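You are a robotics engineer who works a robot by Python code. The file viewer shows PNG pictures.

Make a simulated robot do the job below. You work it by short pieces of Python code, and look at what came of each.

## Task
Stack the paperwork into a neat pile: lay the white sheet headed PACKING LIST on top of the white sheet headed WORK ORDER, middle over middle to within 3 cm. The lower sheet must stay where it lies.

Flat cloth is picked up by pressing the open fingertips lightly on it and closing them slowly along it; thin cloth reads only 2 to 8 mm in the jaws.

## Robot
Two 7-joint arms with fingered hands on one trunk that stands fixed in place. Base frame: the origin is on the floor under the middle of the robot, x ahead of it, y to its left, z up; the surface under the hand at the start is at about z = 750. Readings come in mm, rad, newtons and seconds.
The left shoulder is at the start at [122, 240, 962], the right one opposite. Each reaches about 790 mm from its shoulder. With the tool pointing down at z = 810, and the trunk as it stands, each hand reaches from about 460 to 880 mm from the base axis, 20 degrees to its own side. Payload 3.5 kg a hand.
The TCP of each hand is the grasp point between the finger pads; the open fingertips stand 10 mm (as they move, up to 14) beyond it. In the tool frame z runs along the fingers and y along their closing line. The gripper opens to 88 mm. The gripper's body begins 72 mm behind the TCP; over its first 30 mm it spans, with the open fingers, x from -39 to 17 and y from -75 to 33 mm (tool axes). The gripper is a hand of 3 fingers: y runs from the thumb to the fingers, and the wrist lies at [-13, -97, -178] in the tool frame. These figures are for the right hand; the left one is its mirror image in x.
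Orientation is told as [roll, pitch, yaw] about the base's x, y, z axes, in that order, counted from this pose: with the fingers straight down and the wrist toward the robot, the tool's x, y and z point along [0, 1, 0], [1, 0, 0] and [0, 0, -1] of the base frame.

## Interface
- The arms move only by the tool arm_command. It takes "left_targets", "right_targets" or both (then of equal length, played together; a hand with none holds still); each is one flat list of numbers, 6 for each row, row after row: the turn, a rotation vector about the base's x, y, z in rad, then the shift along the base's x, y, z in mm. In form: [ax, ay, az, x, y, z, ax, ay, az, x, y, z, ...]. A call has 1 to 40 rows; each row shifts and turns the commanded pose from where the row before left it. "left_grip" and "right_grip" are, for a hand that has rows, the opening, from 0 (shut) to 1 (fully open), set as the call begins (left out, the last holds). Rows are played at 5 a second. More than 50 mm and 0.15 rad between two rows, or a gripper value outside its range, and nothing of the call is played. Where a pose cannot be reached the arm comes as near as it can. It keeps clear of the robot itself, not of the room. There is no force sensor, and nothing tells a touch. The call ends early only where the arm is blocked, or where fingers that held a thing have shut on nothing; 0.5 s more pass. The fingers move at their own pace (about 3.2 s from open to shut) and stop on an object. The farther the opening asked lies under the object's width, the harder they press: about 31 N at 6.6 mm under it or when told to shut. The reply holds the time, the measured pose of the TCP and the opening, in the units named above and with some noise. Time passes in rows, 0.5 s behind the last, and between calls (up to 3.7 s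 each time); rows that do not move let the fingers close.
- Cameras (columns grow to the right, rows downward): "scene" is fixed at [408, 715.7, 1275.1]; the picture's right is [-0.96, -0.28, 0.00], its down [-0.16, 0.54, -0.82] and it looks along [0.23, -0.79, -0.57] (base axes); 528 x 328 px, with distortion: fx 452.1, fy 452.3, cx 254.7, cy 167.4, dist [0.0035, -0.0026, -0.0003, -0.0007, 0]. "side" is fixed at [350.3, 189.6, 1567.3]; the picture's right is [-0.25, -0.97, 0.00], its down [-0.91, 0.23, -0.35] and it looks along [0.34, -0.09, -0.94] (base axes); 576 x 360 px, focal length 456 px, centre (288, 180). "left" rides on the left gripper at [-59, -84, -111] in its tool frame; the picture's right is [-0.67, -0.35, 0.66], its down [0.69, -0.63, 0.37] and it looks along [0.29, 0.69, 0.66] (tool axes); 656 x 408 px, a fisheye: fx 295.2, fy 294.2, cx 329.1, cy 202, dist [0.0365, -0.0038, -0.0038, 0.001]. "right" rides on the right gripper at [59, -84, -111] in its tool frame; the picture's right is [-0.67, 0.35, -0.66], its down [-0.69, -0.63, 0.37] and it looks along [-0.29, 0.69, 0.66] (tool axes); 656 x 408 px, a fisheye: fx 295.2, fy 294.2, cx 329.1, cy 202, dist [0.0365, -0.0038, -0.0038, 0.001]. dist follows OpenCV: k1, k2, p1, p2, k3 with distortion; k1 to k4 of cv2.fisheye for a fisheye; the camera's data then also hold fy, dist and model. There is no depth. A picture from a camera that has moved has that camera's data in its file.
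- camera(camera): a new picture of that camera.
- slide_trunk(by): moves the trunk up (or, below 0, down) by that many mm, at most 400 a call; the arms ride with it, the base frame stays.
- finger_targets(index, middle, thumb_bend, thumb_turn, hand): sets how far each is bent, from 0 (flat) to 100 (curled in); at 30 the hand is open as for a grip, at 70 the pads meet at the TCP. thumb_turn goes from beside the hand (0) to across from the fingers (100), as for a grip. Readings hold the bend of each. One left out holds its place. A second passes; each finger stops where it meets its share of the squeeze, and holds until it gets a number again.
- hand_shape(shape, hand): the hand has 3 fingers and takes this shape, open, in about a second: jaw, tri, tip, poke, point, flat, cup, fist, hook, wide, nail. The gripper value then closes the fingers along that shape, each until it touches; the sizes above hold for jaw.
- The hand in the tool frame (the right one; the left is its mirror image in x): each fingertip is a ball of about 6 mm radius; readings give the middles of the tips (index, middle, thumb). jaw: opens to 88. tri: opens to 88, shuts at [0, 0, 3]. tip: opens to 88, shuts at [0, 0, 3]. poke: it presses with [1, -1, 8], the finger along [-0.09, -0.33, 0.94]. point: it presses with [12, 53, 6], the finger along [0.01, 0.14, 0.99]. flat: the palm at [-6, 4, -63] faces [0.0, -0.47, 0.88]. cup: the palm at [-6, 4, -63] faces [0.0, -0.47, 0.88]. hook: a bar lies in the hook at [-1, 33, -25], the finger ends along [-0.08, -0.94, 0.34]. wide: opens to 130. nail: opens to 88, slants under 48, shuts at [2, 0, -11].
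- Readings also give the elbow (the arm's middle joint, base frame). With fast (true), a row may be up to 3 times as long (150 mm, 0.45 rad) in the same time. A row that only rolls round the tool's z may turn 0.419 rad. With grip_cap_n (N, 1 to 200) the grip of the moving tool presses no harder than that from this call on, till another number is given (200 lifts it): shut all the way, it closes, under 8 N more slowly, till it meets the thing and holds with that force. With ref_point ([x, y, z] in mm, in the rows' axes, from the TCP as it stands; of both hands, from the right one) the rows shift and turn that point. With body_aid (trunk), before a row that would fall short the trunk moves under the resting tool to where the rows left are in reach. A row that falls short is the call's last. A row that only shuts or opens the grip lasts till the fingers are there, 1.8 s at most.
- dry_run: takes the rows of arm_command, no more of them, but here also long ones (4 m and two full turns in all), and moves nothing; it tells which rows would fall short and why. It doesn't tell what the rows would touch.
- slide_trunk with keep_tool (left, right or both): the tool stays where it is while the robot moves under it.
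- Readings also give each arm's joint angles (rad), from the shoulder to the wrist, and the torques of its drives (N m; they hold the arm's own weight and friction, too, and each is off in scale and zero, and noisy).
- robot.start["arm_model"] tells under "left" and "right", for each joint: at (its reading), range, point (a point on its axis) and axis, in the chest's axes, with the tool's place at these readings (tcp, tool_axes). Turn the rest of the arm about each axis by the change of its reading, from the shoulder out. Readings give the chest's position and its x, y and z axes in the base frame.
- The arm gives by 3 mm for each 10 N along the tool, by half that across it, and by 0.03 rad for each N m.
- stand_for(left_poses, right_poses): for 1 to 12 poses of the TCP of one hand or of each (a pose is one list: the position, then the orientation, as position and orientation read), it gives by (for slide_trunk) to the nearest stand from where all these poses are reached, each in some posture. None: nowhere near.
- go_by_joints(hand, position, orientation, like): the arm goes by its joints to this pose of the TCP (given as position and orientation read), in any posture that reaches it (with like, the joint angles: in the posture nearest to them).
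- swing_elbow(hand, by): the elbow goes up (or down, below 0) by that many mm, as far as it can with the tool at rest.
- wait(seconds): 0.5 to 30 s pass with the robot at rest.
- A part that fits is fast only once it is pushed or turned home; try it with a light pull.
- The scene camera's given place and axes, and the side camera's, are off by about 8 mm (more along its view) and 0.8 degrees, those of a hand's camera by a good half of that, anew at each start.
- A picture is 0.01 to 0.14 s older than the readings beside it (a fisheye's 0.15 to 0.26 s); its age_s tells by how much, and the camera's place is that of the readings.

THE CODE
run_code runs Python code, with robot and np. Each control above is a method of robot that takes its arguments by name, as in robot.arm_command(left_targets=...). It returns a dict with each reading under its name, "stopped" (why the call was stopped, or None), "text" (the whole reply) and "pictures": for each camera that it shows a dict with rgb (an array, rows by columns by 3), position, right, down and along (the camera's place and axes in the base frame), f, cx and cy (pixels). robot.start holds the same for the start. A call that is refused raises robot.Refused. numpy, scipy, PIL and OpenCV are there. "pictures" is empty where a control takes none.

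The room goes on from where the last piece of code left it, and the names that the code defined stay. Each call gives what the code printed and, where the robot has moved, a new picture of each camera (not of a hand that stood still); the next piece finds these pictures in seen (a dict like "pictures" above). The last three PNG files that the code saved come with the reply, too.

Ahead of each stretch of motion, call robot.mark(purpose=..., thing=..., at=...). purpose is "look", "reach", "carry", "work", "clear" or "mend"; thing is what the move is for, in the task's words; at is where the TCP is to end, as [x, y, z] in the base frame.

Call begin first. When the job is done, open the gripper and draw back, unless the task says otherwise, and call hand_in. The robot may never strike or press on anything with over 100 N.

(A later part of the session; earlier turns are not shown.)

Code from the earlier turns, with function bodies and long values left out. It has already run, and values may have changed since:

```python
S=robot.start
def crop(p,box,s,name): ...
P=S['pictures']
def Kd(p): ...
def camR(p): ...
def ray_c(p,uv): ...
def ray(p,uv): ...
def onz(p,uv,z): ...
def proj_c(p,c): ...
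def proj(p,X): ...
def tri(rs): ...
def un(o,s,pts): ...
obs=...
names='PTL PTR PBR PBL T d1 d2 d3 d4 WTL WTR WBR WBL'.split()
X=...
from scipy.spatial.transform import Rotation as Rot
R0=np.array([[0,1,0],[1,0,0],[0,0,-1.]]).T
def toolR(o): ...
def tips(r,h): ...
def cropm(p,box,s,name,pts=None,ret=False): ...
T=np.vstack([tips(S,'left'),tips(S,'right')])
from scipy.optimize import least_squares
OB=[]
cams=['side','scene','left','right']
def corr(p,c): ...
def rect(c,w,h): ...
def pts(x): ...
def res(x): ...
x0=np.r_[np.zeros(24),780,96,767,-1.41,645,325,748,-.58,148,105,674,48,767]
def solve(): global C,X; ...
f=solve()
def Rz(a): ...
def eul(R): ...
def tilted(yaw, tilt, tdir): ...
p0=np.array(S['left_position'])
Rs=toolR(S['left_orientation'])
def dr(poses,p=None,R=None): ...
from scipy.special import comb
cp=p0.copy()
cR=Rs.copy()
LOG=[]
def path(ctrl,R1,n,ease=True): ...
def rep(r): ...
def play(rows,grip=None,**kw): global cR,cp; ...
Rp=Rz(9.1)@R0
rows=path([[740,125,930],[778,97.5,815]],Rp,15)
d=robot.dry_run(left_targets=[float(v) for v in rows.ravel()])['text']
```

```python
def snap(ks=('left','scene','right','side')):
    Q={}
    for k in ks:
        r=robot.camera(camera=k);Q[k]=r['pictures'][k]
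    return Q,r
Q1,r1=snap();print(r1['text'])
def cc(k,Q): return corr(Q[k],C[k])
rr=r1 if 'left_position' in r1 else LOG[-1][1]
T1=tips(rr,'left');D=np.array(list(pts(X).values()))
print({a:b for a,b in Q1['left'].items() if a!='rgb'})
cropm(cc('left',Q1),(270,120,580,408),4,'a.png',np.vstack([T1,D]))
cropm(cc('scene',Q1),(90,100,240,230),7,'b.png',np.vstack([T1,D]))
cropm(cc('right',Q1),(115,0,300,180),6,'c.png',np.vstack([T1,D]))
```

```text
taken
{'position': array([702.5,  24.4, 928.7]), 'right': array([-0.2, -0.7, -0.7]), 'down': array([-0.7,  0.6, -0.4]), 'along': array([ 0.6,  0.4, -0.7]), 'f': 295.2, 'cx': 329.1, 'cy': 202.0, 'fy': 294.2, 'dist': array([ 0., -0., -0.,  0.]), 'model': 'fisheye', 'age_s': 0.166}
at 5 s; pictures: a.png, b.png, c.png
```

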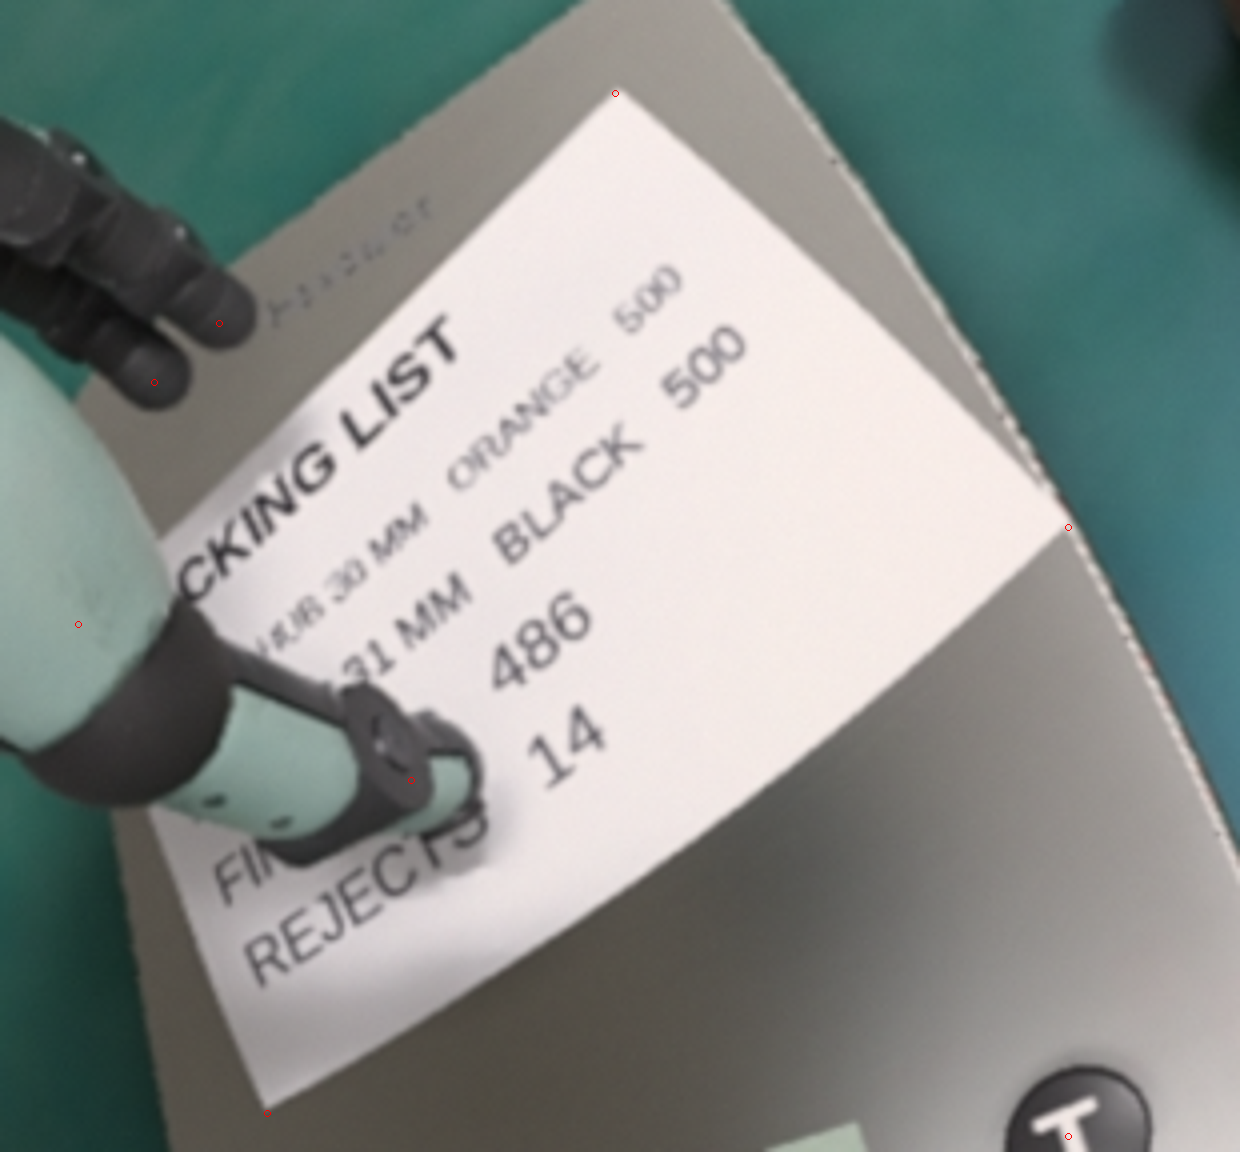

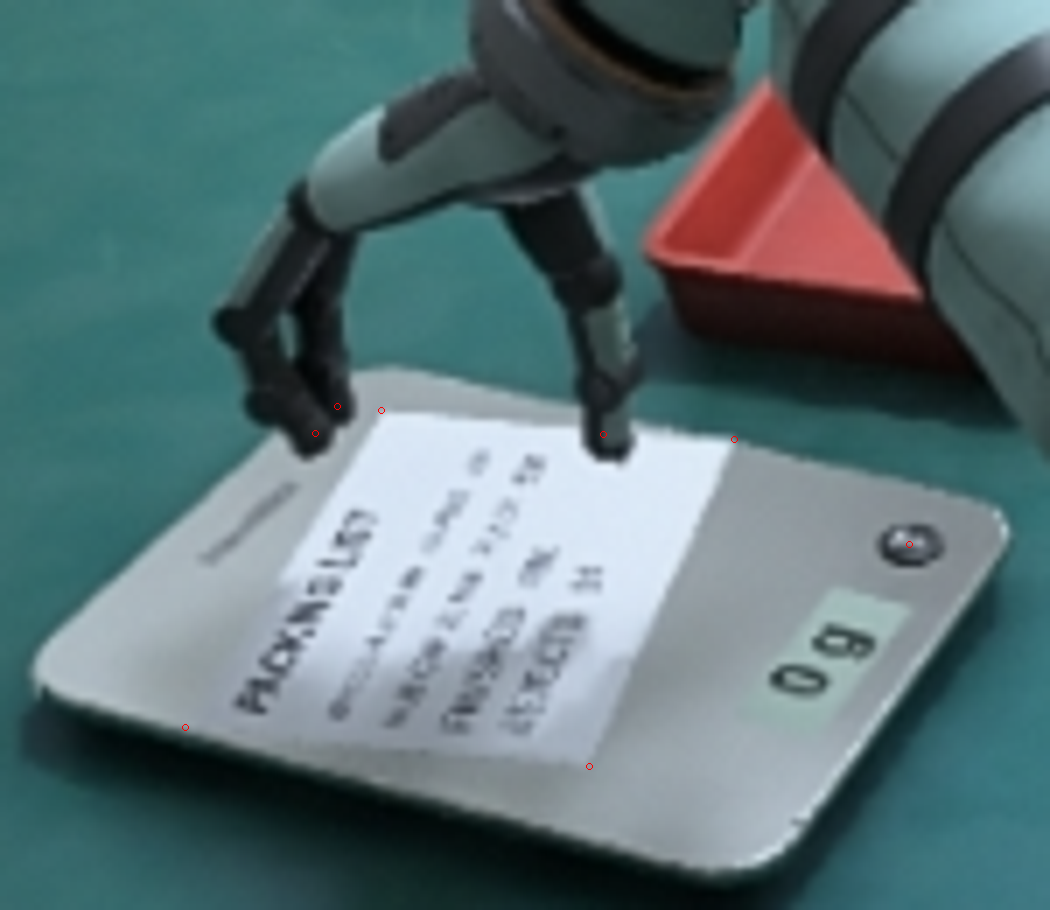

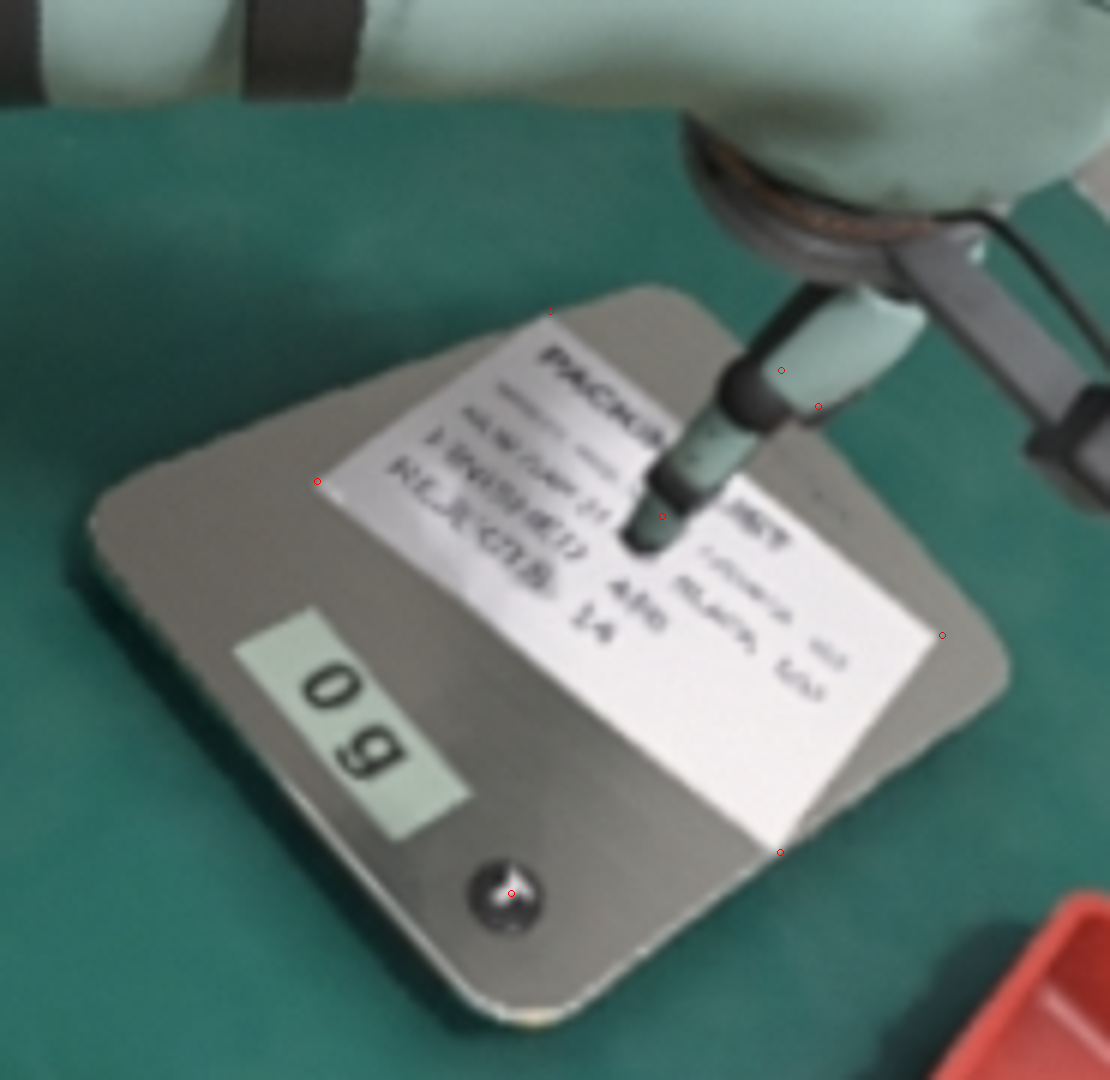

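```python
for n,uv in zip(['PTR','PBR','PBL'],un((270,120),4,[(619,87),(1070,519),(267,1110)])): OB.append(('left',Q1['left'],n,uv,0.7))
for j,uv in zip([0,1],un((270,120),4,[(221,313),(154,373)])): OB.append(('left',Q1['left'],T1[j],uv,1.2))
OB.append(('left',Q1['left'],T1[2],un((270,120),4,[(428,770)])[0],2.5))
for j,uv in zip([0,1,2],un((90,100),7,[(334,405),(312,433),(606,440)])): OB.append(('scene',Q1['scene'],T1[j],uv,0.7))
for n,uv in zip(['PTL','PTR','PBR','PBL'],un((115,0),6,[(547,313),(937,636),(779,854),(314,483)])): OB.append(('right',Q1['right'],n,uv,0.6))
OB.append(('right',Q1['right'],T1[2],un((115,0),6,[(646,531)])[0],1.2))
f=solve();print(f.fun[-52:-24])
print(T1, Rp.T@(X[24:27]-np.array(rr['left_position'])))
```

```text
side [-0.9 -0.1 -8.9] [ 0.2 -0.6 -0.3]
scene [ 6.2 -5.4  2.1] [ 0.1 -0.1 -0.5]
left [-2.7  4.9  2.1] [0.2 0.4 0. ]
right [-3.3  1.2 -1.4] [-0.3 -0.  -0.1]
PL [777.8  98.6 768.9] -80.95031927616928 [0.7 0.6 0.8]
WO [640.2 329.5 750.5] -33.05102233975112 [0.8 0.7 1. ]
[148.6 105.6 670.9  51.3 769.4] [0.4 0.4 0.9 0.8 1.1] 24.35965875110623
[-0.7  0.2  0.4 -0.1  0.1  0.  -0.1  0.9  0.4  0.6 -1.5  0.1  0.7  0.4  0.7  0.3 -0.7 -1.   0.7 -0.3  1.2  0.1  0.1 -0.3  0.8 -0.2  2.  -1.9]
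[[813.8  97.1 815. ]
 [812.6 110.8 815.4]
 [739.4  91.  817.1]] [ 2.2  1.2 49.6]
at 5 s; pictures: none, as the robot has not moved
```

```python
AM=S['arm_model']['left']
def jac(r):
    q=np.array(r['left_joint angles'])-AM['at'];pt=np.array(AM['point'],float);ax=np.array(AM['axis'],float);t=np.array(AM['tcp'],float)
    for i in range(7):
        Ri=Rot.from_rotvec(ax[i]*q[i]).as_matrix()
        pt[i+1:]=(pt[i+1:]-pt[i])@Ri.T+pt[i];ax[i+1:]=ax[i+1:]@Ri.T;t=Ri@(t-pt[i])+pt[i]
    A=np.array(r['chest axes']).T
    return (A@np.cross(ax,t-pt).T)/1000, A@t+r['chest position']
J,t=jac(rr)
with np.printoptions(precision=3): print(J[2],t)
Rp=Rz(9.2)@Rot.from_euler('xy',[-0.003,-0.02]).as_matrix()@R0
r=play(path([[778.8,98.5,779]],Rp,7))
```

```text
[ 0.632  0.154  0.228  0.169 -0.064  0.031  0.008] [773.698  95.363 823.72 ]
t 6.6 stop None cmd [778.8  98.5 779. ] pos [778.0, 97.7, 780.1] [0.0, -0.023, 0.165] gap 63.8 [41.0, 41.0, 42.0, 99.0]
  tips [[-4.9, 36.5, 3.4], [8.9, 37.4, 3.1], [0.5, -38.0, 1.5]] z [777.54 777.86 777.73] tq [16.26, 5.1, 4.27, 1.74, -0.34, 0.22, -0.04]
at 7 s; pictures: scene, left, side
```

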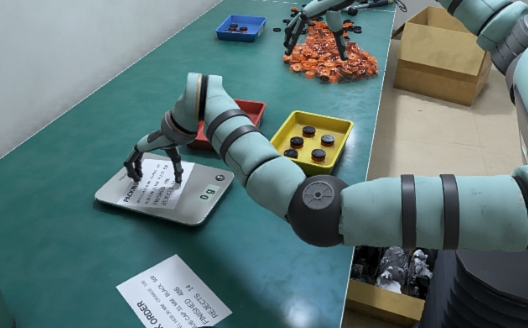

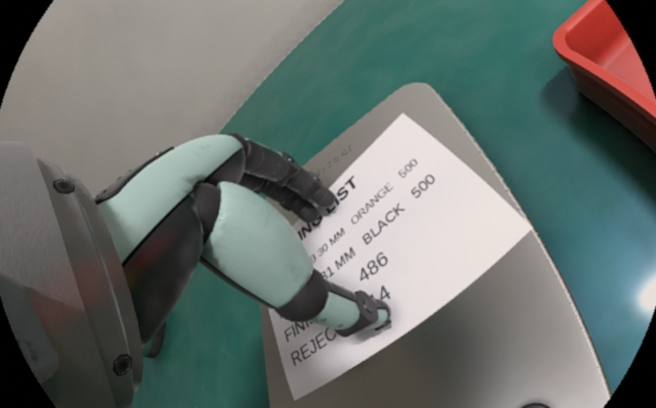

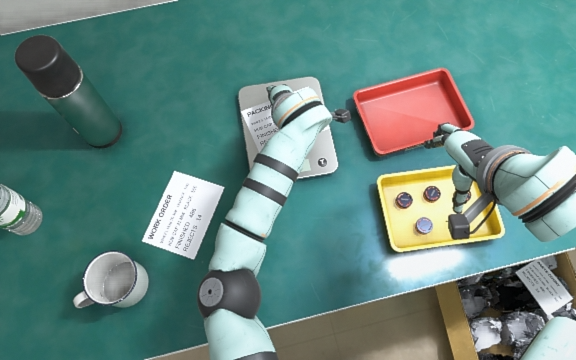

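```python
def views(boxes={'left':(250,90,560,408),'scene':(90,110,240,230),'right':(115,20,300,180)}):
    Q,_=snap(tuple(boxes))
    for (k,b),n in zip(boxes.items(),'abc'):
        cropm(cc(k,Q),b,900/(b[2]-b[0]),n+'.png')
    return Q
r=play([[0,0,0,0,0.2,-2.2],[0,0,0,0,0.1,-1.6]])
Q2=views()
```

```text
t 7.5 stop None cmd [778.8  98.8 775.2] pos [777.7, 98.1, 777.7] [0.0, -0.021, 0.164] gap 63.8 [41.0, 41.0, 42.0, 99.0]
  tips [[-4.9, 36.5, 3.4], [8.9, 37.4, 3.1], [0.5, -38.0, 1.5]] z [775.07 775.39 775.4 ] tq [15.65, 4.8, 3.76, 1.6, -0.12, 0.22, -0.03]
at 7 s; pictures: scene, side, a.png, b.png, c.png
```

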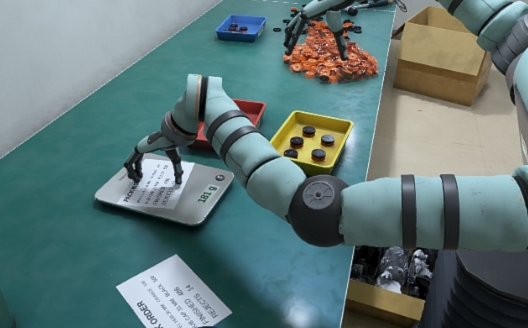

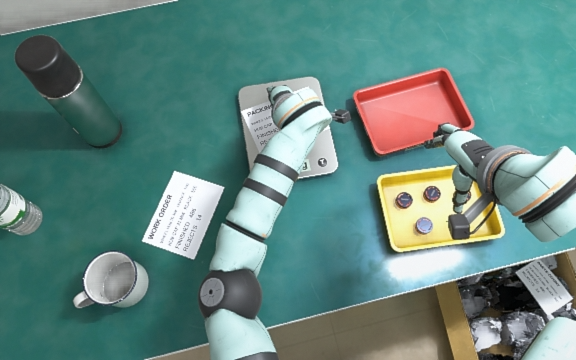

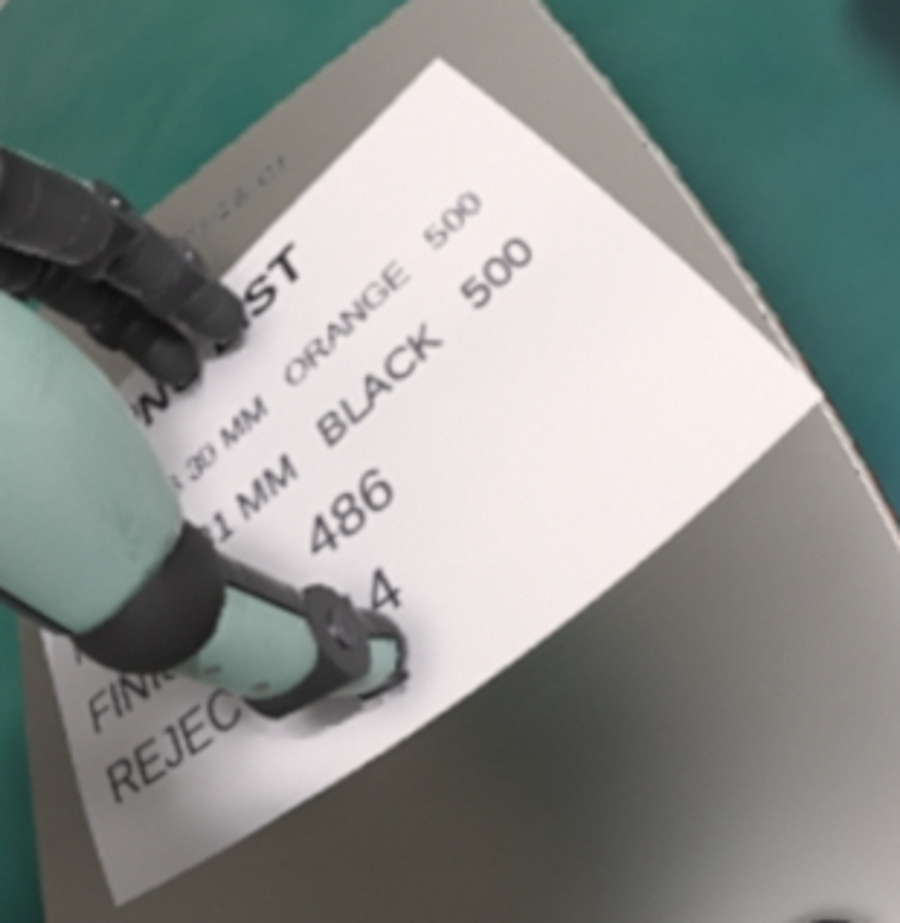

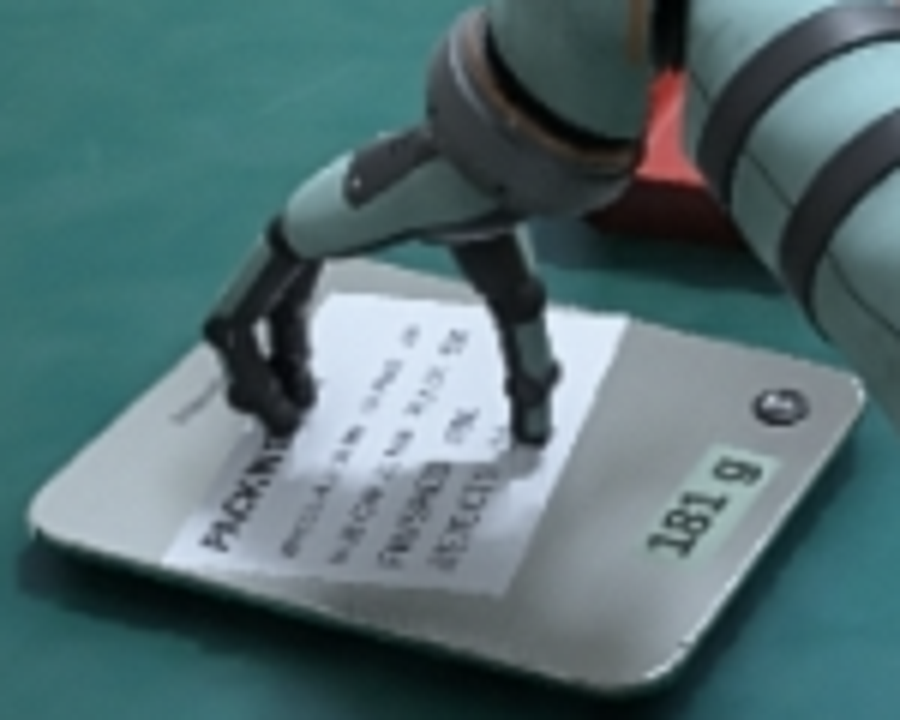

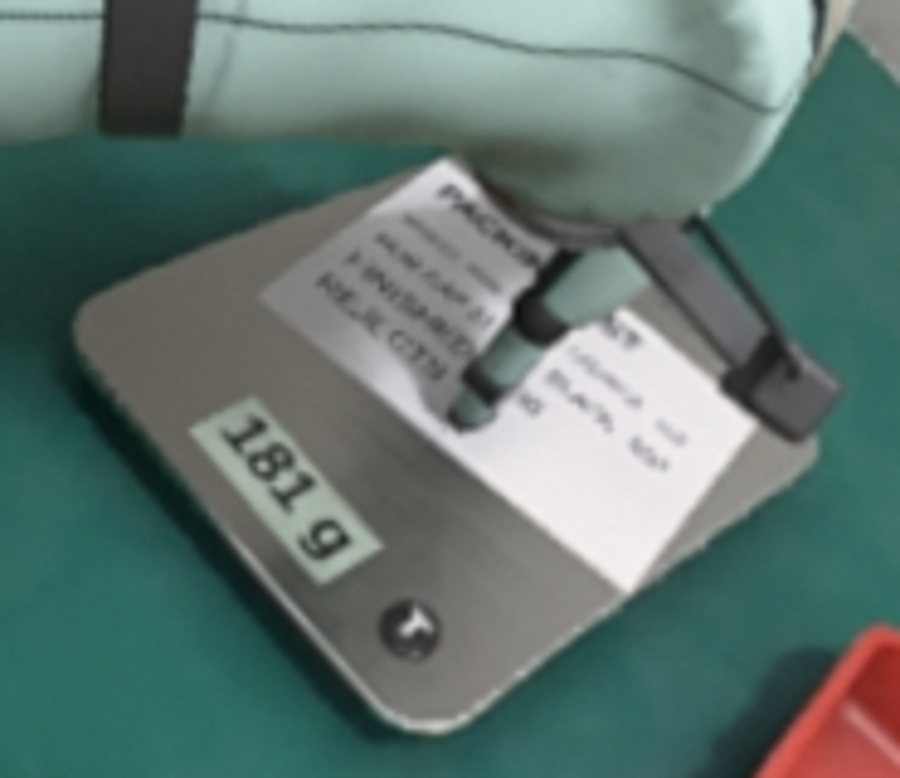

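```python
r=play([[0,0,0,0,0,-0.8],[0,0,0,0,0,0],[0,0,0,0,0,0]],0.55,grip_cap_n=12)
Q3=views()
```

```text
t 9.4 stop None cmd [778.8  98.8 774.4] pos [776.5, 99.0, 778.9] [0.0, -0.019, 0.164] gap 51.0 [48.0, 48.0, 45.0, 100.0]
  tips [[-4.8, 30.0, 3.5], [9.2, 30.3, 2.5], [-0.2, -30.4, 4.0]] z [775.97 776.98 774.32] tq [14.1, 4.0, 3.01, 1.1, 0.02, -0.06, -0.08]
at 9 s; pictures: scene, left, side, a.png, b.png, c.png
```

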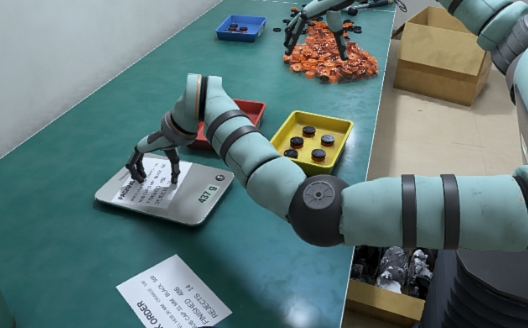

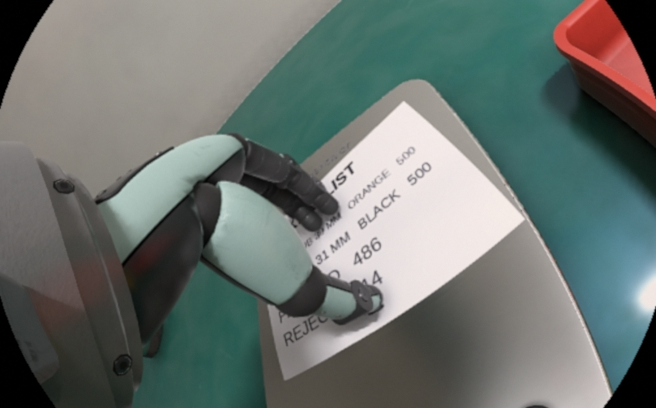

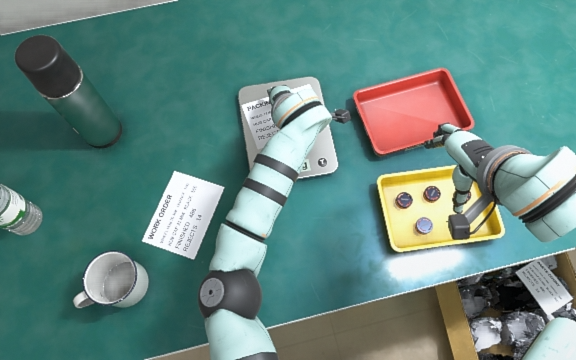

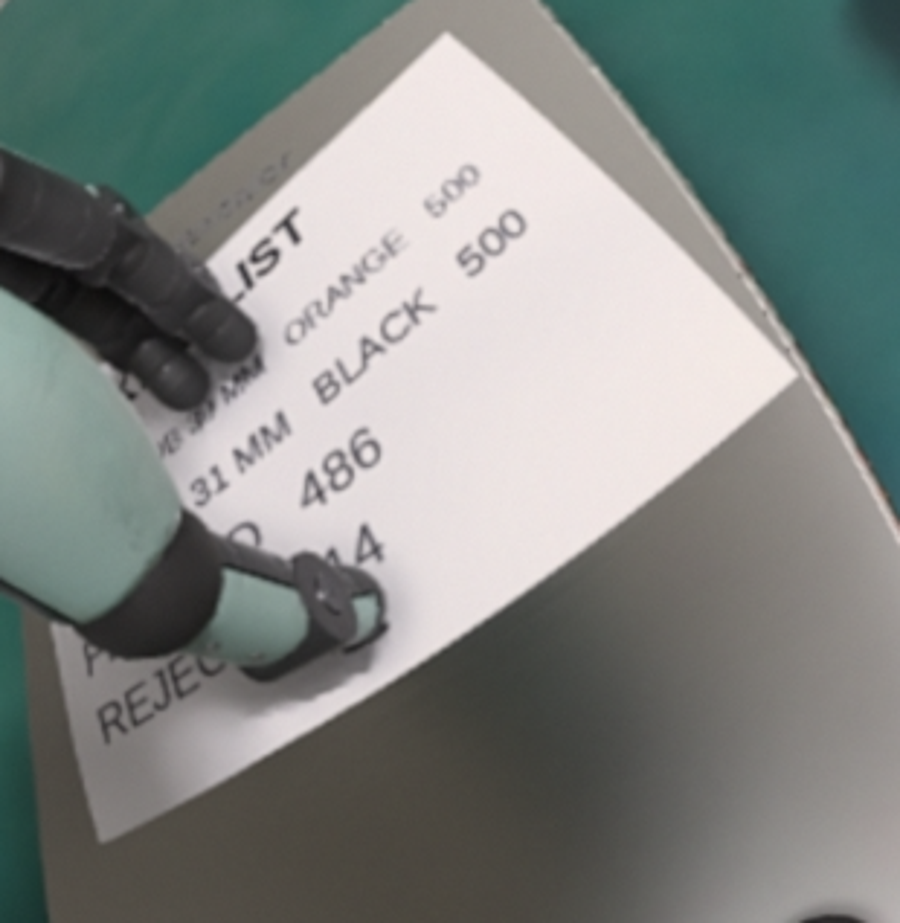

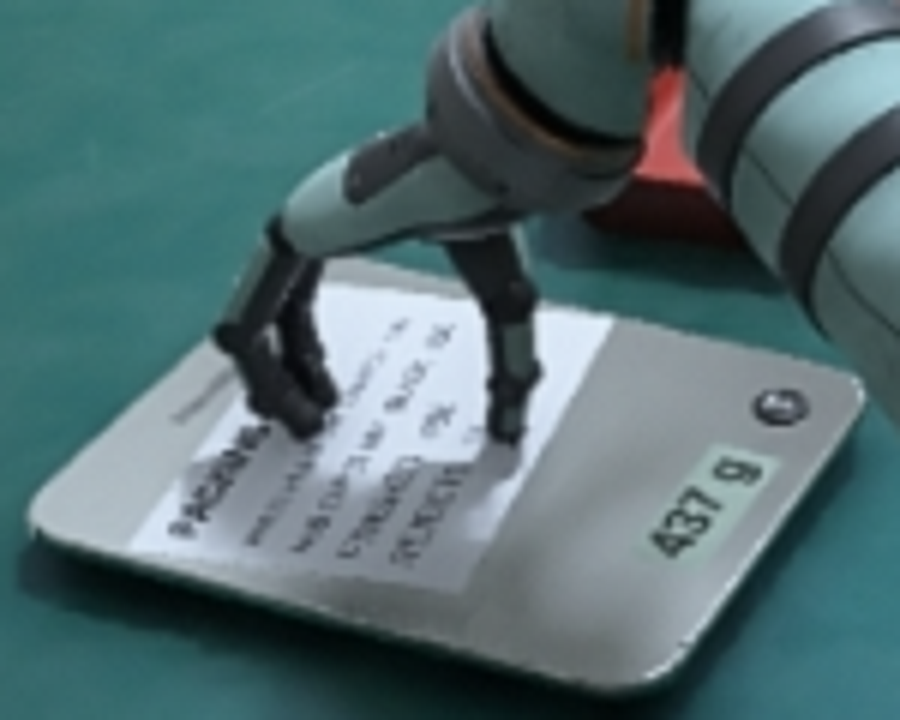

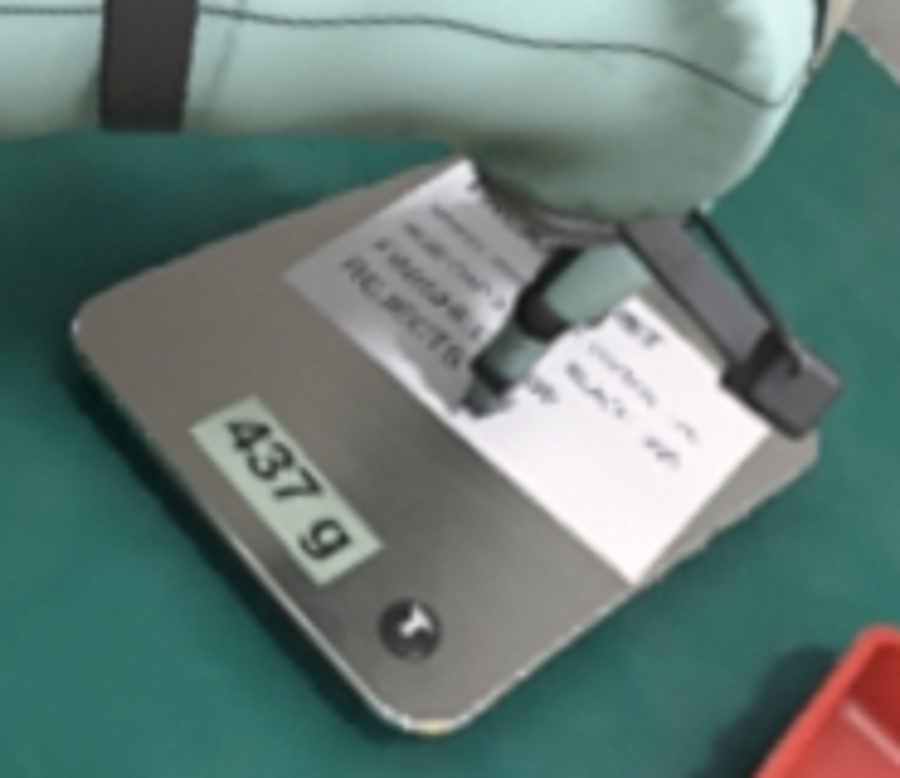

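```python
ux=Rz(9.2)@[0,1,0];uy=Rz(9.2)@[1,0,0]
w=np.r_[ux*0.016,0.3,0,-1.4]
r=play([w,w])
Q4=views()
```

```text
t 10.3 stop None cmd [779.4  98.8 771.6] pos [777.8, 99.8, 777.6] [-0.004, 0.001, 0.165] gap 48.5 [48.0, 48.0, 49.0, 100.0]
  tips [[-4.8, 30.0, 3.5], [9.2, 30.3, 2.5], [0.2, -31.7, 1.7]] z [774.09 775.03 775.93] tq [9.96, 3.94, 1.57, 0.84, 0.53, -0.12, -0.03]
at 10 s; pictures: scene, side, a.png, b.png, c.png
```

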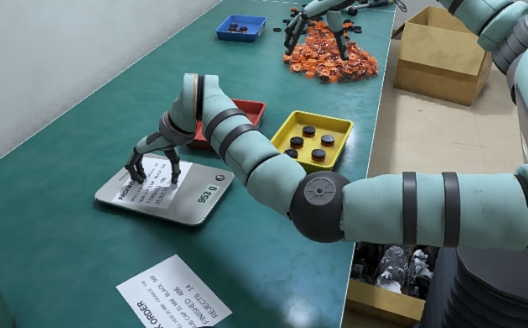

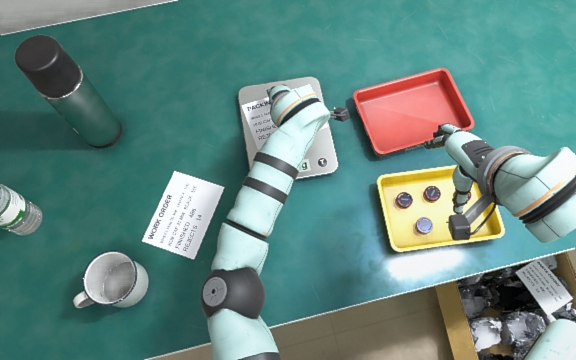

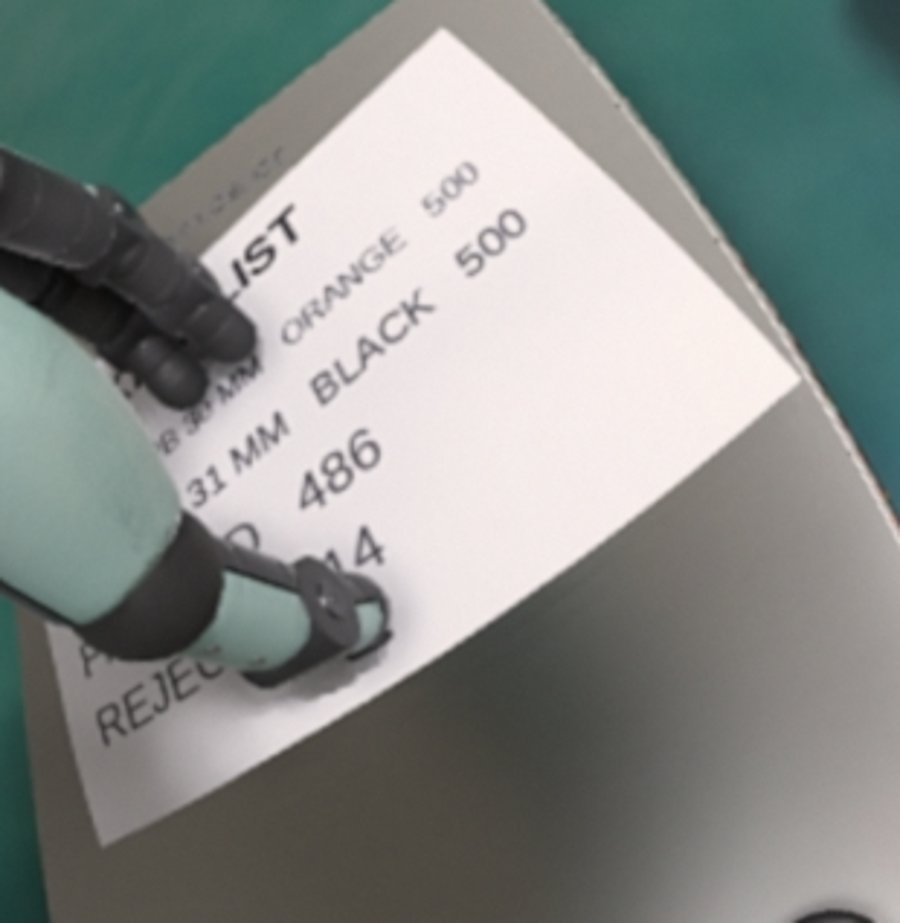

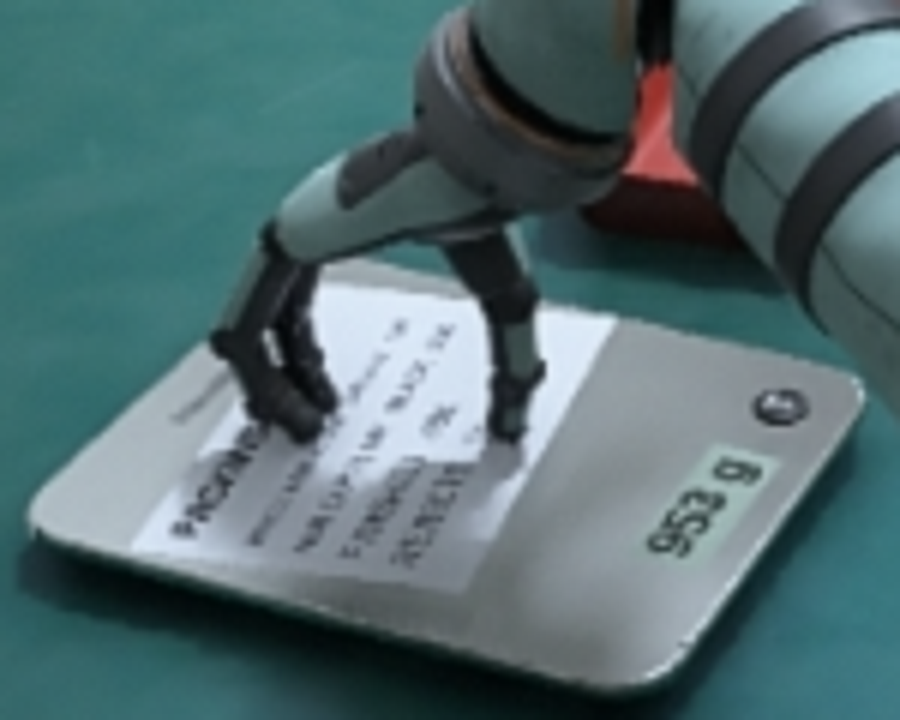

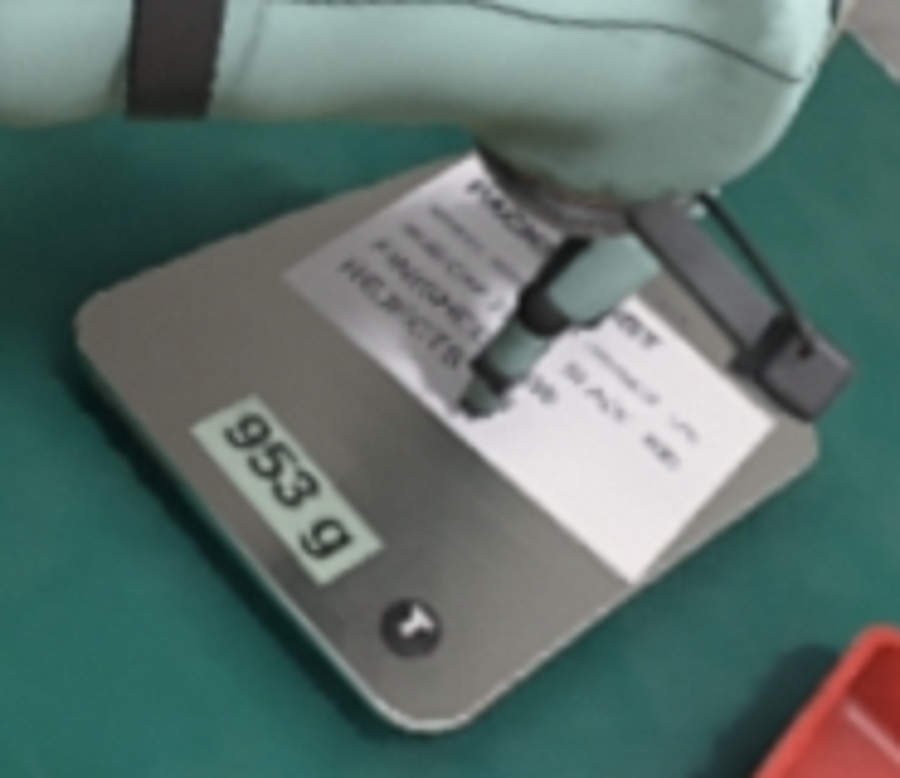

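```python
r=play([[0,0,0,0,0,0]],0.40)
Q5=views()
```

```text
t 11.6 stop None cmd [779.4  98.8 771.6] pos [777.9, 99.3, 778.0] [-0.003, 0.005, 0.163] gap 25.0 [64.0, 60.0, 61.0, 100.0]
  tips [[-4.7, 15.0, 2.1], [9.1, 17.9, 1.9], [-1.2, -10.5, 0.1]] z [775.84 775.98 777.96] tq [11.72, 3.7, 2.17, 0.85, 0.56, -0.39, -0.09]
at 12 s; pictures: scene, left, side, a.png, b.png, c.png
```

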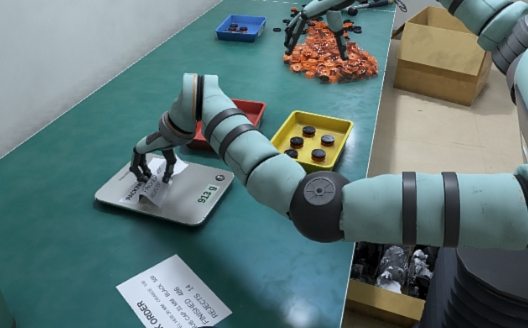

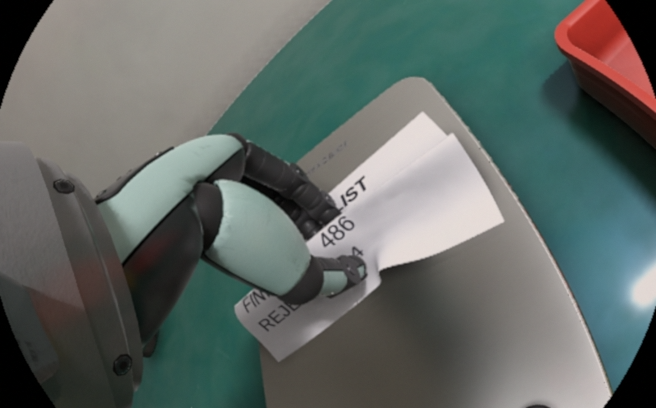

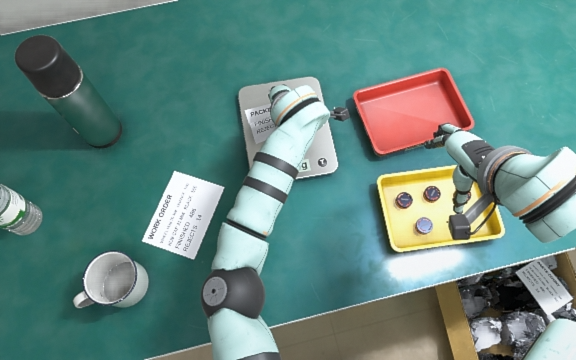

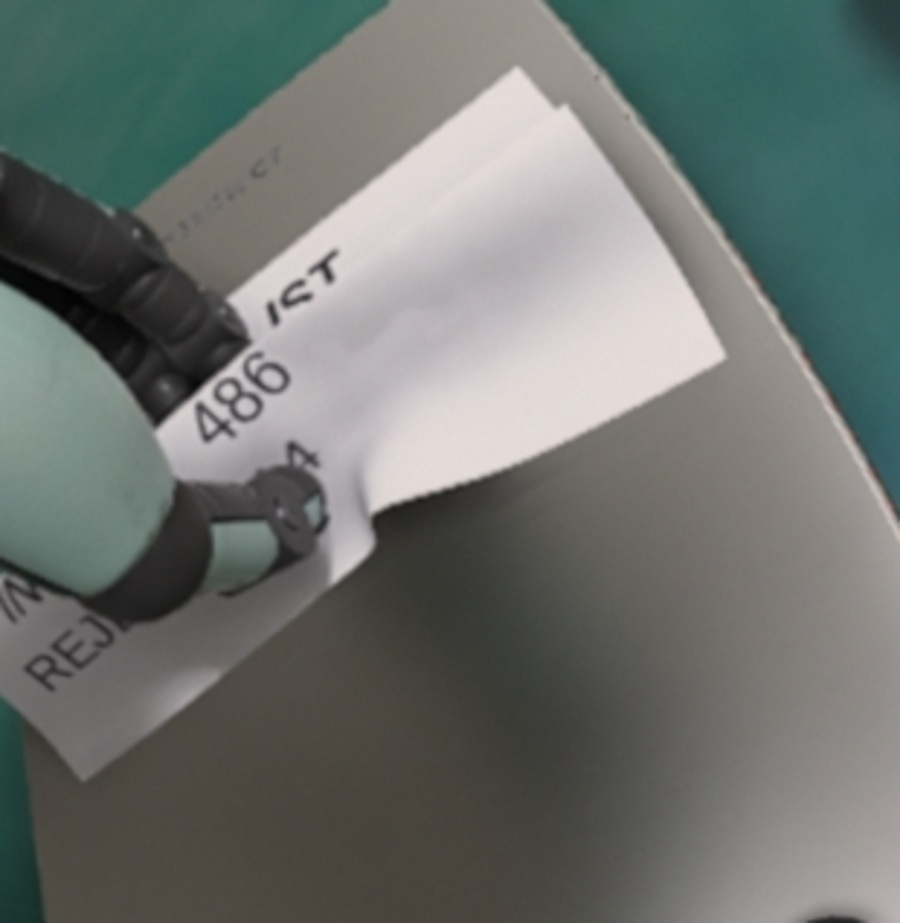

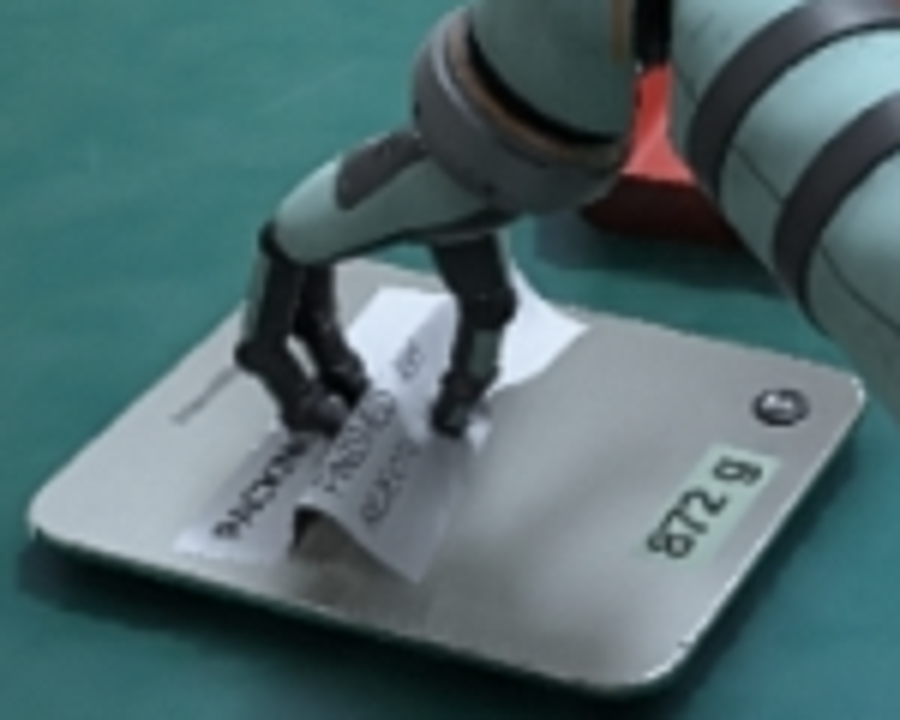

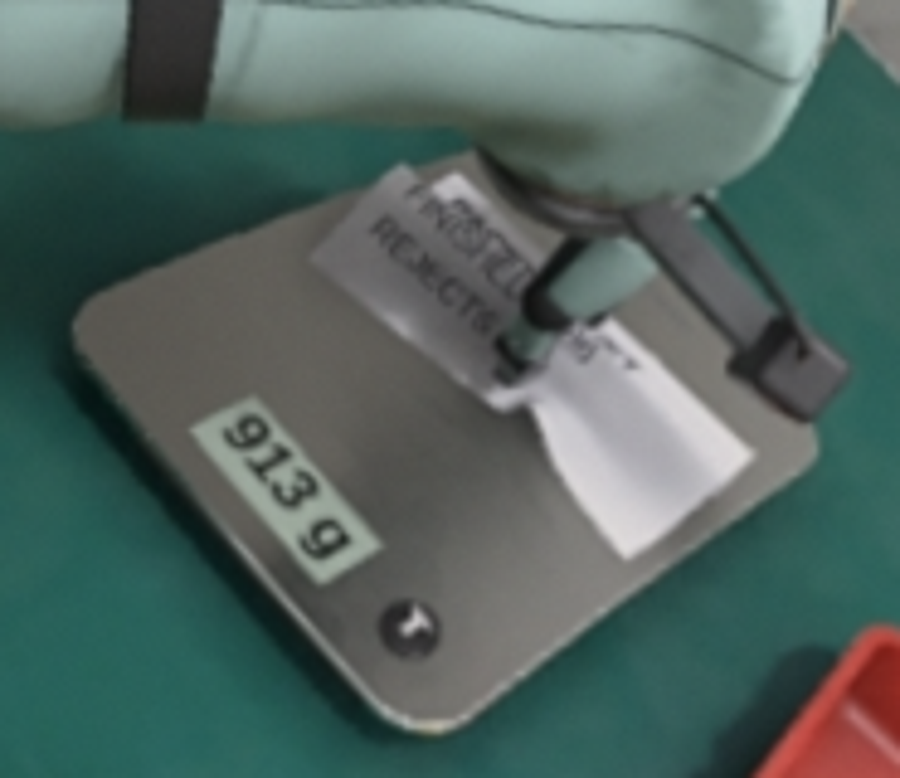

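```python
r=play([[0,0,0,0,0,z] for z in (0,0,0,0,0.3,0.5,0.7,0.7)],0.0)
Q6=views()
```

```text
t 14.4 stop None cmd [779.4  98.8 773.8] pos [777.7, 99.1, 778.5] [-0.003, 0.011, 0.165] gap 8.5 [70.0, 69.0, 67.0, 100.0]
  tips [[-4.5, 8.0, 2.1], [9.6, 7.9, 1.5], [-0.9, -4.4, -0.1]] z [776.33 776.88 778.65] tq [14.42, 5.84, 3.13, 1.66, 0.0, -0.07, -0.05]
at 15 s; pictures: scene, left, side, a.png, b.png, c.png
```

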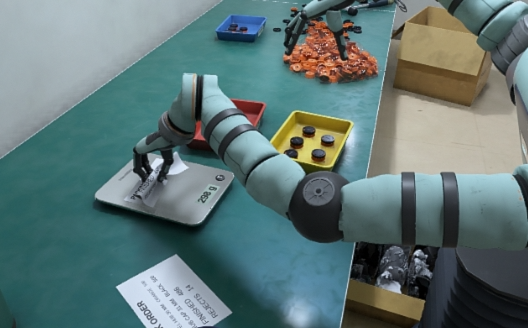

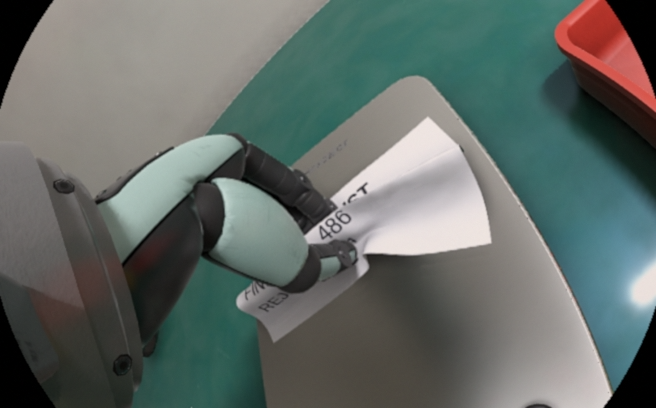

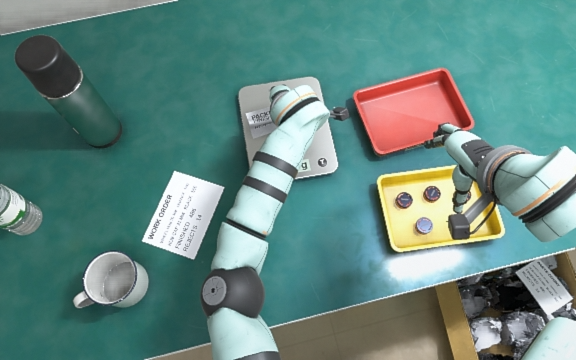

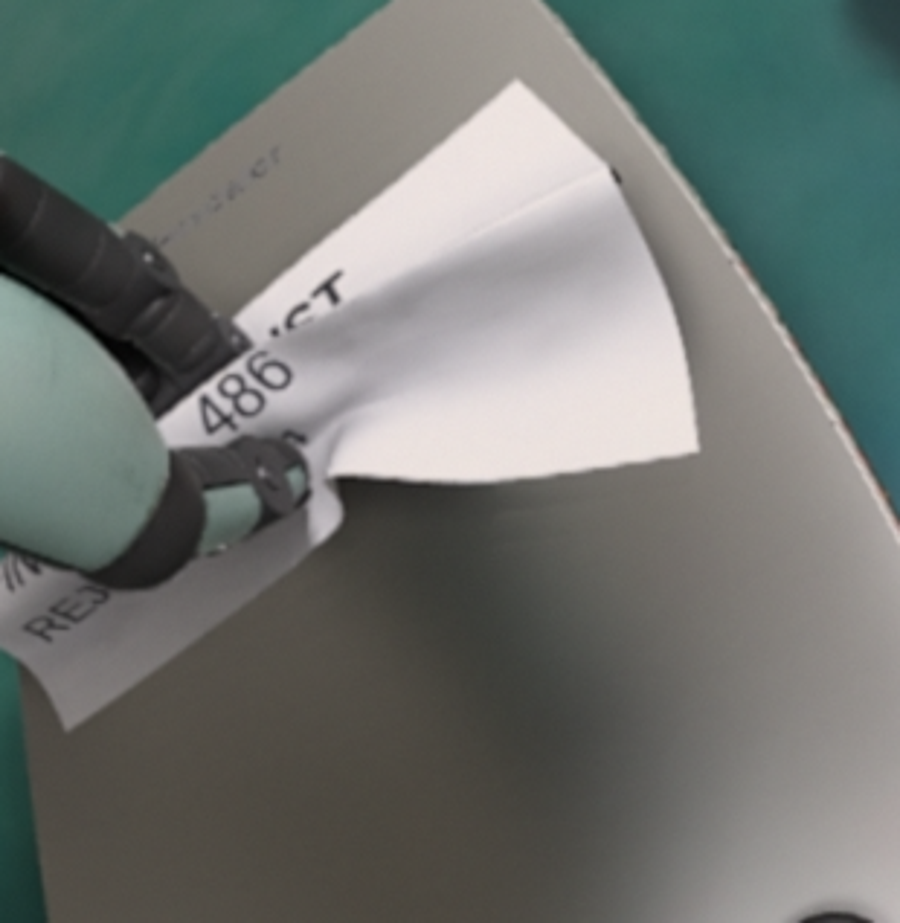

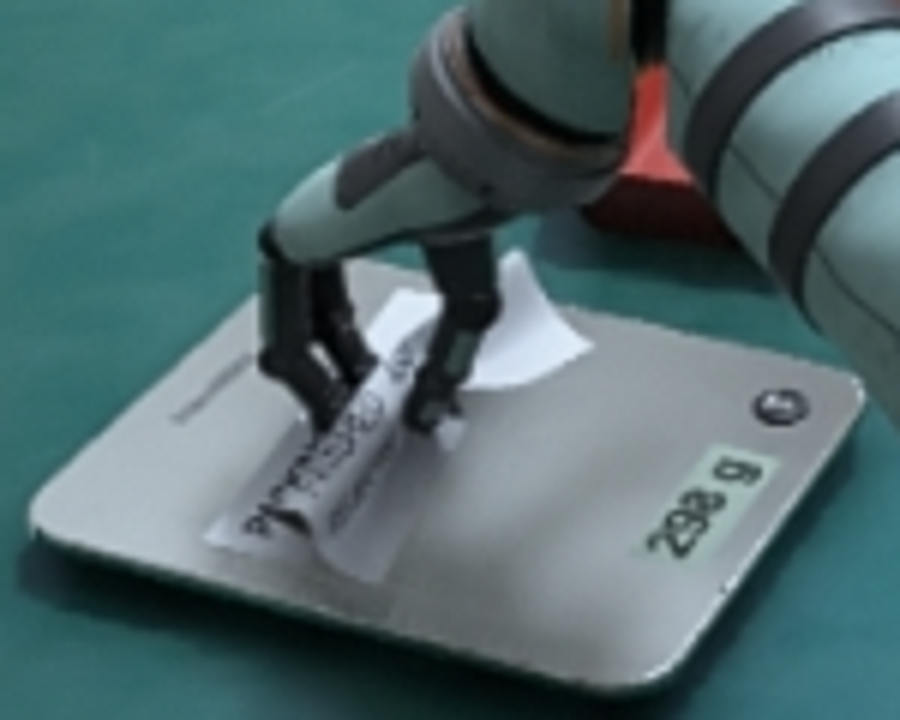

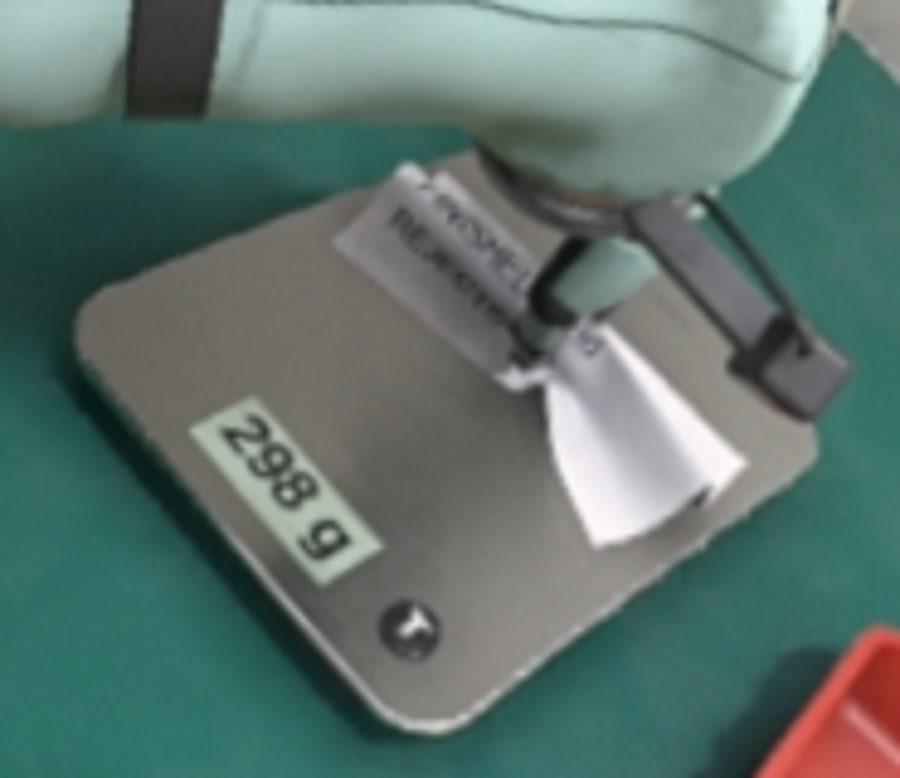

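```python
robot.mark(purpose='carry',thing='white sheet headed PACKING LIST',at=[637,324,768])
r=play(path([[779.4,98.8,800],[772,110,830]],cR,8))
Q7=views({'left':(200,70,560,408),'scene':(90,100,240,230),'right':(115,0,300,180)})
```

```text
t 16.9 stop None cmd [772. 110. 830.] pos [770.9, 109.9, 832.5] [-0.003, 0.011, 0.165] gap 5.0 [69.0, 70.0, 68.0, 100.0]
  tips [[-5.3, 8.4, 2.3], [9.1, 6.0, 2.0], [-1.2, -3.5, 0.4]] z [830.12 830.41 832.14] tq [17.07, 5.33, 4.35, 1.87, -0.29, 0.31, -0.02]
at 17 s; pictures: scene, left, side, a.png, b.png, c.png
```

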